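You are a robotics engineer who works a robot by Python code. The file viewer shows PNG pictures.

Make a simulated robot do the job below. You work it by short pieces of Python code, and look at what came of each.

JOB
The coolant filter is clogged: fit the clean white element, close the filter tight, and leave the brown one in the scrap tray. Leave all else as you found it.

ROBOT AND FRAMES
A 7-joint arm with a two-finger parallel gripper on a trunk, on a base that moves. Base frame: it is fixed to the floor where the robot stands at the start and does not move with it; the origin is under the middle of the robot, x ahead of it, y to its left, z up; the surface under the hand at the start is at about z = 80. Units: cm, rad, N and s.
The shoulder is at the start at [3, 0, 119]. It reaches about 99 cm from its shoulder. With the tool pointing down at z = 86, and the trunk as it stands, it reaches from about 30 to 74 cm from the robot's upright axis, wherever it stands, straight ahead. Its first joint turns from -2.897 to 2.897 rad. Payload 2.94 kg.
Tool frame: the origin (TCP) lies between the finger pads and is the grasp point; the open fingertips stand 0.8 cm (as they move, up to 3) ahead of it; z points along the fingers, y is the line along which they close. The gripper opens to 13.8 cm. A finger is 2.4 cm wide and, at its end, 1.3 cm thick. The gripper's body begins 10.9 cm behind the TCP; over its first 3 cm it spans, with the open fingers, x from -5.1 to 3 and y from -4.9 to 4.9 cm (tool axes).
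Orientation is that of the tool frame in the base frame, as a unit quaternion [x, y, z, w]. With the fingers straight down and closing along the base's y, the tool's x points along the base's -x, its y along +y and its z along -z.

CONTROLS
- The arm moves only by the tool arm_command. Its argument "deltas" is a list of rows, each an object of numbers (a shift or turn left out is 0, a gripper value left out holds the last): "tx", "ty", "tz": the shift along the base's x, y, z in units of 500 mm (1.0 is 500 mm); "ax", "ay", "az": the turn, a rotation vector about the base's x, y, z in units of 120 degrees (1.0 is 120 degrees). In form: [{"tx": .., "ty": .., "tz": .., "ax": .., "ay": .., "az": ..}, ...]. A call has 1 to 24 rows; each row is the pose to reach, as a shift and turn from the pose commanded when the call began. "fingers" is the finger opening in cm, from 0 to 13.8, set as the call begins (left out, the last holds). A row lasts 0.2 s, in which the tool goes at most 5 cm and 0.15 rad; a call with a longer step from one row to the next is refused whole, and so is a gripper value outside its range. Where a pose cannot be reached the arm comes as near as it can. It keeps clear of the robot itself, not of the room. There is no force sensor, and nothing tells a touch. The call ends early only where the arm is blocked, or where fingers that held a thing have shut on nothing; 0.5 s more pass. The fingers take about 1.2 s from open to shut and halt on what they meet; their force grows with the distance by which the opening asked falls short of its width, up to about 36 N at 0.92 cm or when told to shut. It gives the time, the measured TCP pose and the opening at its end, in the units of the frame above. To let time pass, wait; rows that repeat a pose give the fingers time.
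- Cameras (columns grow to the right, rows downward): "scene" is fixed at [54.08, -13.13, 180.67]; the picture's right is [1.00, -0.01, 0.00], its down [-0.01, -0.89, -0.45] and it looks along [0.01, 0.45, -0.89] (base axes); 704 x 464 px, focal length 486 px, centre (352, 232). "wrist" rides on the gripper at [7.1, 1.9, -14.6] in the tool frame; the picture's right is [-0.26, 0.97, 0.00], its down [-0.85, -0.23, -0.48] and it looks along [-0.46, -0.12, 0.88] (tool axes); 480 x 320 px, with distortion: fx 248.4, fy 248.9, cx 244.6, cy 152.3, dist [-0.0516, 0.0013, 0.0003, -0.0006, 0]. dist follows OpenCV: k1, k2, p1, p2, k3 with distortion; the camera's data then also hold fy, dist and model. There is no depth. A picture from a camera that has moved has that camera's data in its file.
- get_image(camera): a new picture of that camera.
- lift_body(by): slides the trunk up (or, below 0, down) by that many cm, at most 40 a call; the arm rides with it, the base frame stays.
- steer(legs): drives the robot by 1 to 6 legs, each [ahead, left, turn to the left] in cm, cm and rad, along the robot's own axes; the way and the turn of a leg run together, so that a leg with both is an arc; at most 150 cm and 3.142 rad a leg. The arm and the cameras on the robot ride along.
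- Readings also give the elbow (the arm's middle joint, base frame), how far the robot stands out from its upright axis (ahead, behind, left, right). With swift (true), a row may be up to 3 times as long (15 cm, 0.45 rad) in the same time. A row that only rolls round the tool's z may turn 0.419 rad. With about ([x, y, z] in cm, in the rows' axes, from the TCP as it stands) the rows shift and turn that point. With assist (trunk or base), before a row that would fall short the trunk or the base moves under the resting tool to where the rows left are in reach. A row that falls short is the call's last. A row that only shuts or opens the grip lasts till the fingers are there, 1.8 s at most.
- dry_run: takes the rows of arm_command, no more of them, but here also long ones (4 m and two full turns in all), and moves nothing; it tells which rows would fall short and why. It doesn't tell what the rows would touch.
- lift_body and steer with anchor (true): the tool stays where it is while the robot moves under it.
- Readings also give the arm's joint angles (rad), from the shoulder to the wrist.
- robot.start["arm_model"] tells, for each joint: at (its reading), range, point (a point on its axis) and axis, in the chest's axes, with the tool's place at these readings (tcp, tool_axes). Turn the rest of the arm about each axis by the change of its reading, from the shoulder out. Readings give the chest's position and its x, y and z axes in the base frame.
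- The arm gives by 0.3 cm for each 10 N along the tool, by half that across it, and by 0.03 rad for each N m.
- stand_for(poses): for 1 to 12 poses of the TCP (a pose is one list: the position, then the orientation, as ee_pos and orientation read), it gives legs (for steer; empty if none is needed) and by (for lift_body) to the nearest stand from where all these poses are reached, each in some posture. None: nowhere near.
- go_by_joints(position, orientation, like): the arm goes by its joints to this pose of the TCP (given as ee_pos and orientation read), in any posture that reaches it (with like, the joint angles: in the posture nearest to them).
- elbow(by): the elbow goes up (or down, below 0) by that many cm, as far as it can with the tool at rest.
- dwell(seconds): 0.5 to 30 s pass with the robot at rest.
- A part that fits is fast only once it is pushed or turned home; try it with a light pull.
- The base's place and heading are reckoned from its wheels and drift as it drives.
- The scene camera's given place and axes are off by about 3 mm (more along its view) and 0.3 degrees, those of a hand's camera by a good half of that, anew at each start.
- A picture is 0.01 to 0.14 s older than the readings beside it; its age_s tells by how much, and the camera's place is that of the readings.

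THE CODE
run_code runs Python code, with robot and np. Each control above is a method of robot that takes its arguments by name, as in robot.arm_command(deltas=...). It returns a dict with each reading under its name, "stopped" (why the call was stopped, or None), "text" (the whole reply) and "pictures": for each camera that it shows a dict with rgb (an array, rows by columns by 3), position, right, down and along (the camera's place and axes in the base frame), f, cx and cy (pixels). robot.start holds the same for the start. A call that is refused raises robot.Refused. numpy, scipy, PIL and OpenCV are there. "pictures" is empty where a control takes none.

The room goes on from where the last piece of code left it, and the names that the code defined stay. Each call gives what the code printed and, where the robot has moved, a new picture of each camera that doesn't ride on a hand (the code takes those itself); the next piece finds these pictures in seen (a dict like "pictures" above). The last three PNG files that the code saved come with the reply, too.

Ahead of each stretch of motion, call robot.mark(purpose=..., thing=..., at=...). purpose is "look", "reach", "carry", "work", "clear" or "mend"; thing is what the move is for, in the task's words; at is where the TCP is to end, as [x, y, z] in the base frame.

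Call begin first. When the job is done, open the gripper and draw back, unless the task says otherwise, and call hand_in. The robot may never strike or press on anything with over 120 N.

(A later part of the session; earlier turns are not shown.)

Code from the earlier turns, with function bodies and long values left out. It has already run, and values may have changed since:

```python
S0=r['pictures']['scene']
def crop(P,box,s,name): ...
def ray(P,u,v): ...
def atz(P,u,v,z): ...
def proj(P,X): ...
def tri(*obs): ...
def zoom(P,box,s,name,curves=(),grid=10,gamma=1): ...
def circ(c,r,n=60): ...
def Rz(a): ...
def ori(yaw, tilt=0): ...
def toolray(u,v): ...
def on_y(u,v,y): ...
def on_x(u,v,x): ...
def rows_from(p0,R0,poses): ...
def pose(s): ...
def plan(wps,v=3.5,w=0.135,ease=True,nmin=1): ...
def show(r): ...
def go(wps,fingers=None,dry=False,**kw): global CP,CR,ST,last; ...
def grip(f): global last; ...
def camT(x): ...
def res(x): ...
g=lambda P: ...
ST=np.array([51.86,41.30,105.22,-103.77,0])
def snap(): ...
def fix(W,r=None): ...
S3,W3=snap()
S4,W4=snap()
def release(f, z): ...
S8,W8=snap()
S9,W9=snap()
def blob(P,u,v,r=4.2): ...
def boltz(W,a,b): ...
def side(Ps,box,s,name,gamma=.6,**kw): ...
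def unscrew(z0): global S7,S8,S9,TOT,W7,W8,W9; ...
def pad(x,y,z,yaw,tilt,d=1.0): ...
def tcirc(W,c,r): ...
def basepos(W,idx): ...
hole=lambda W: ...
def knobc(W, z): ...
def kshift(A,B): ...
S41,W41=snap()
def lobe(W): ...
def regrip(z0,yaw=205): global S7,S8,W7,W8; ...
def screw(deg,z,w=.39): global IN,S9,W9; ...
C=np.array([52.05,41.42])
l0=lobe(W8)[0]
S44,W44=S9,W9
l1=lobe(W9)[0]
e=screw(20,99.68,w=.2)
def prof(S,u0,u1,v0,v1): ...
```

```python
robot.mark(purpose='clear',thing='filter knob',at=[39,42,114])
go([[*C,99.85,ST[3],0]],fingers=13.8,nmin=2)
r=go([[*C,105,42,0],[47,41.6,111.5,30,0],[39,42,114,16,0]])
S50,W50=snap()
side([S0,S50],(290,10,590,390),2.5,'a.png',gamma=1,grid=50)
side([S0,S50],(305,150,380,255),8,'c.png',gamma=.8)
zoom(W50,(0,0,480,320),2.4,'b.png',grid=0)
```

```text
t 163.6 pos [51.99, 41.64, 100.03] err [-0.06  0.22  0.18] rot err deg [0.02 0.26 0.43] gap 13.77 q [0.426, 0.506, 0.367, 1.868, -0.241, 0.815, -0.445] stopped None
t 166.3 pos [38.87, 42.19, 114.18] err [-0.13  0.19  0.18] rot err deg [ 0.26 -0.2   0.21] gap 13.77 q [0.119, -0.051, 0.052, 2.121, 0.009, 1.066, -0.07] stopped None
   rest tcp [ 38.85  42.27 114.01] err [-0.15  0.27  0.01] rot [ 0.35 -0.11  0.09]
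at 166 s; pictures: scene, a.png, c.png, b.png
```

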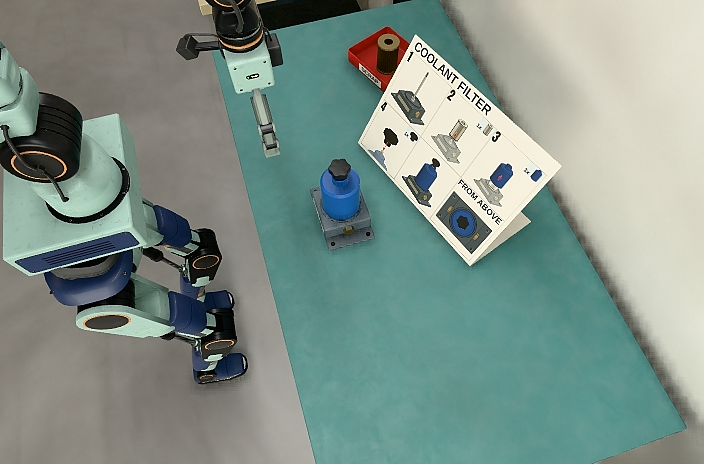

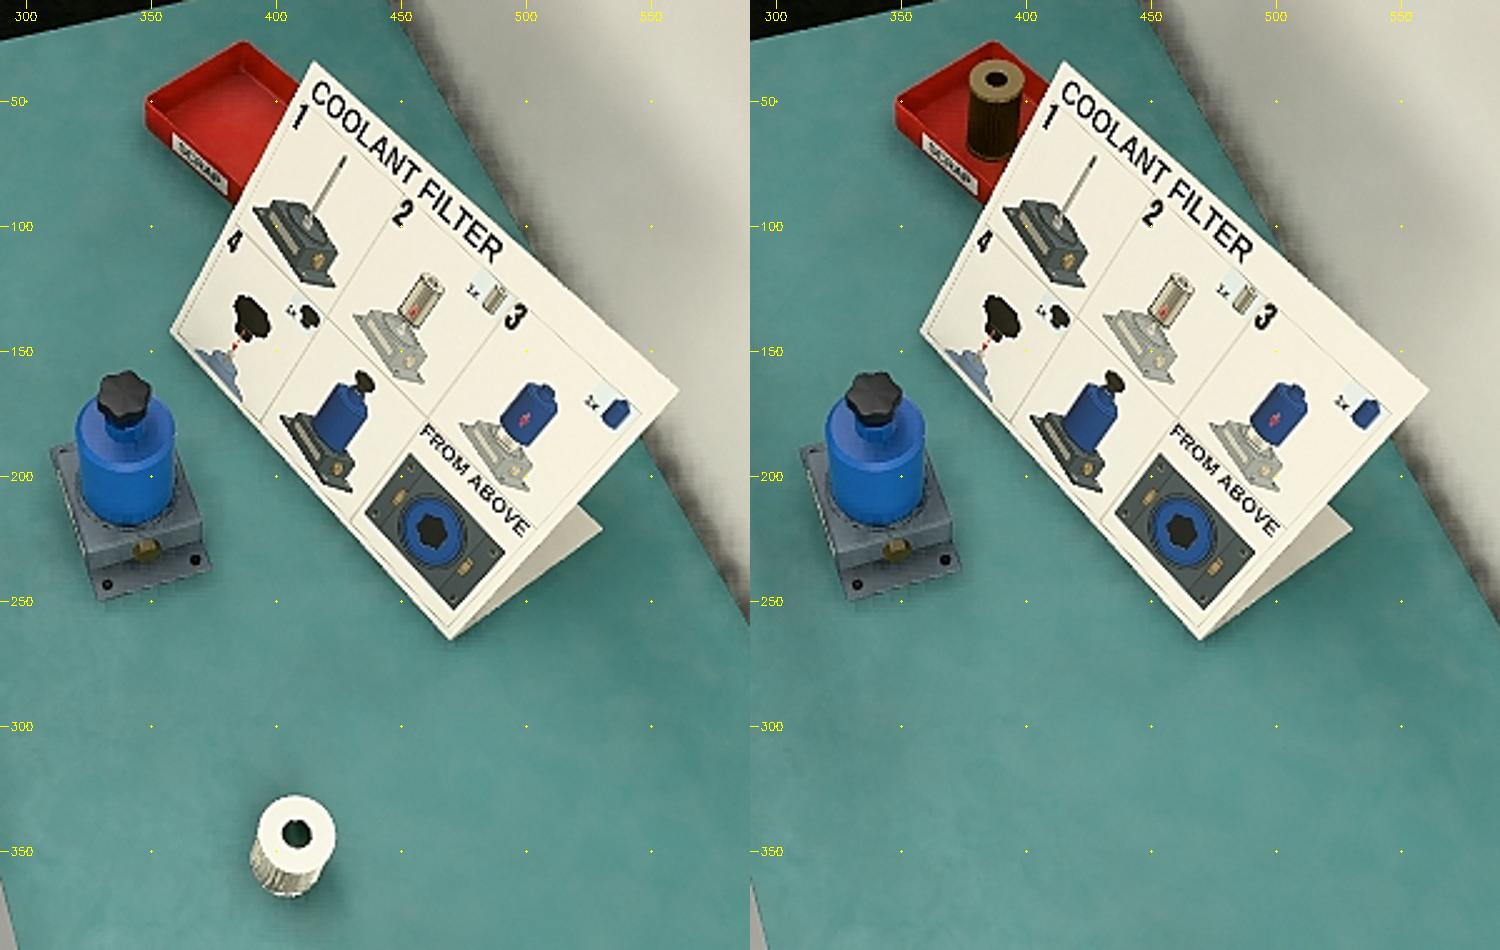

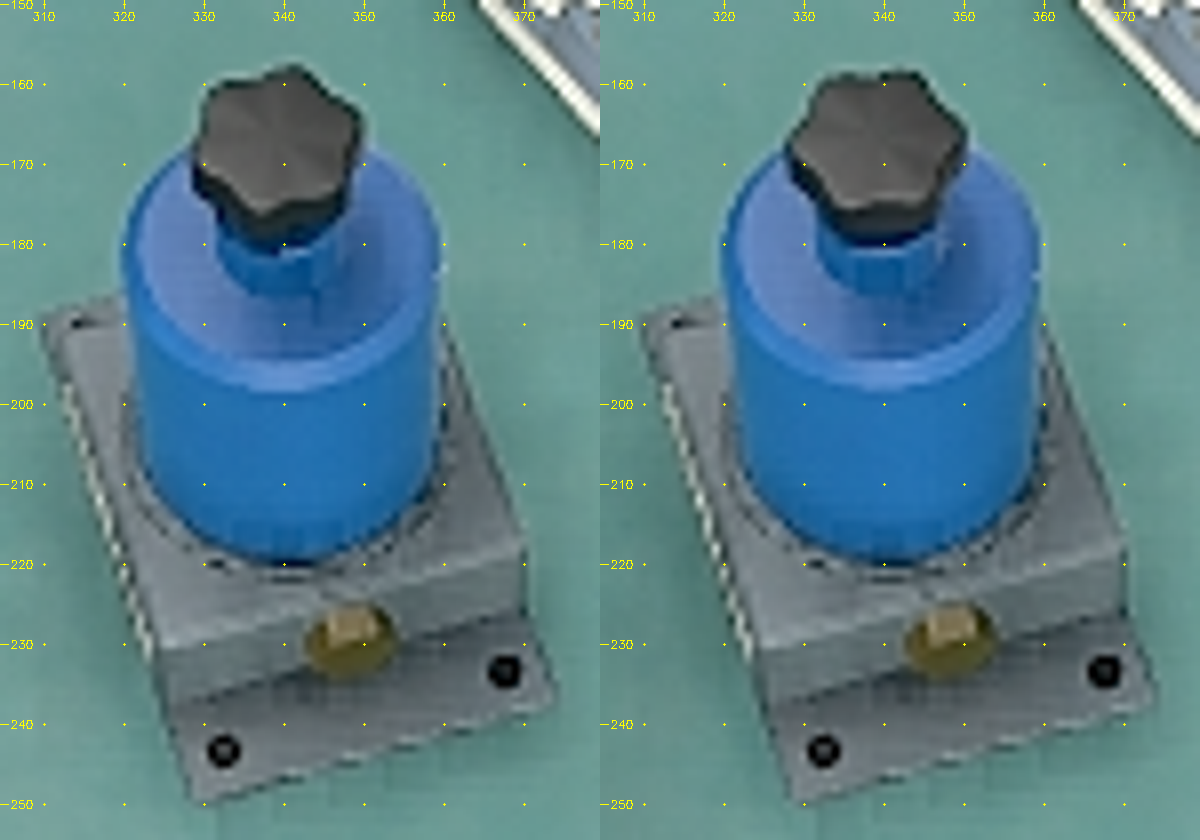

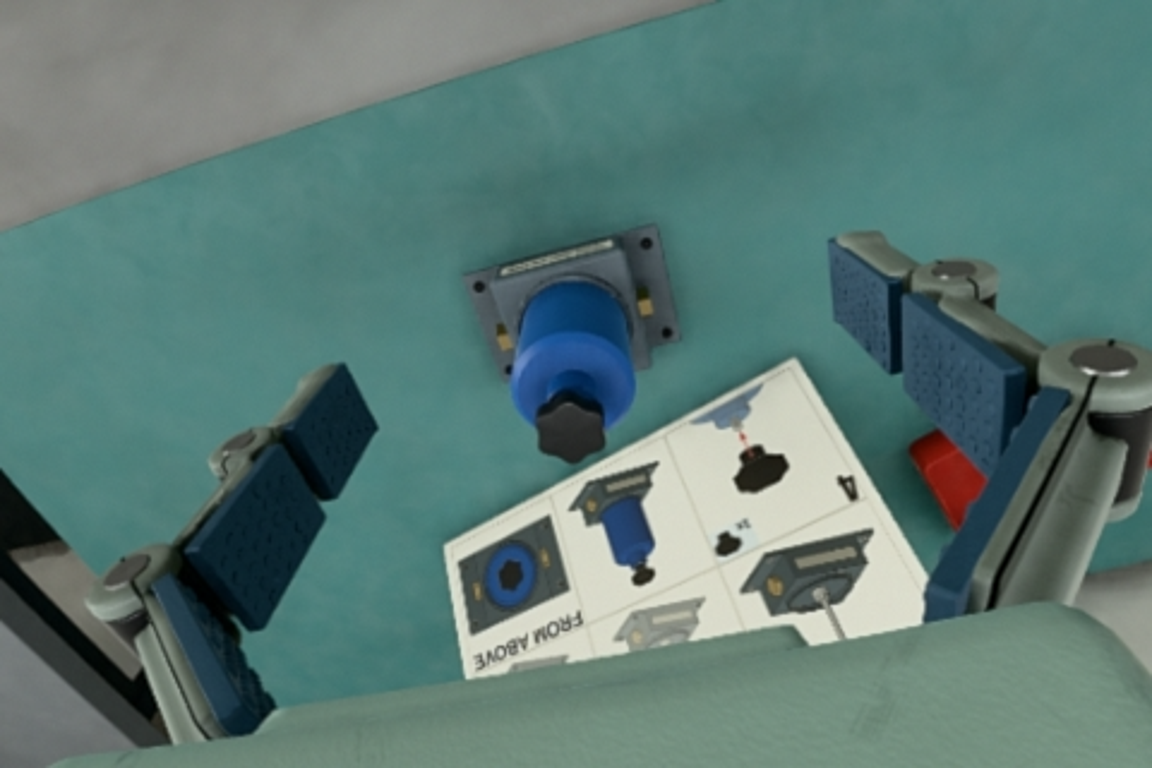

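Request:
hand_in()

```text
Handed in.
```

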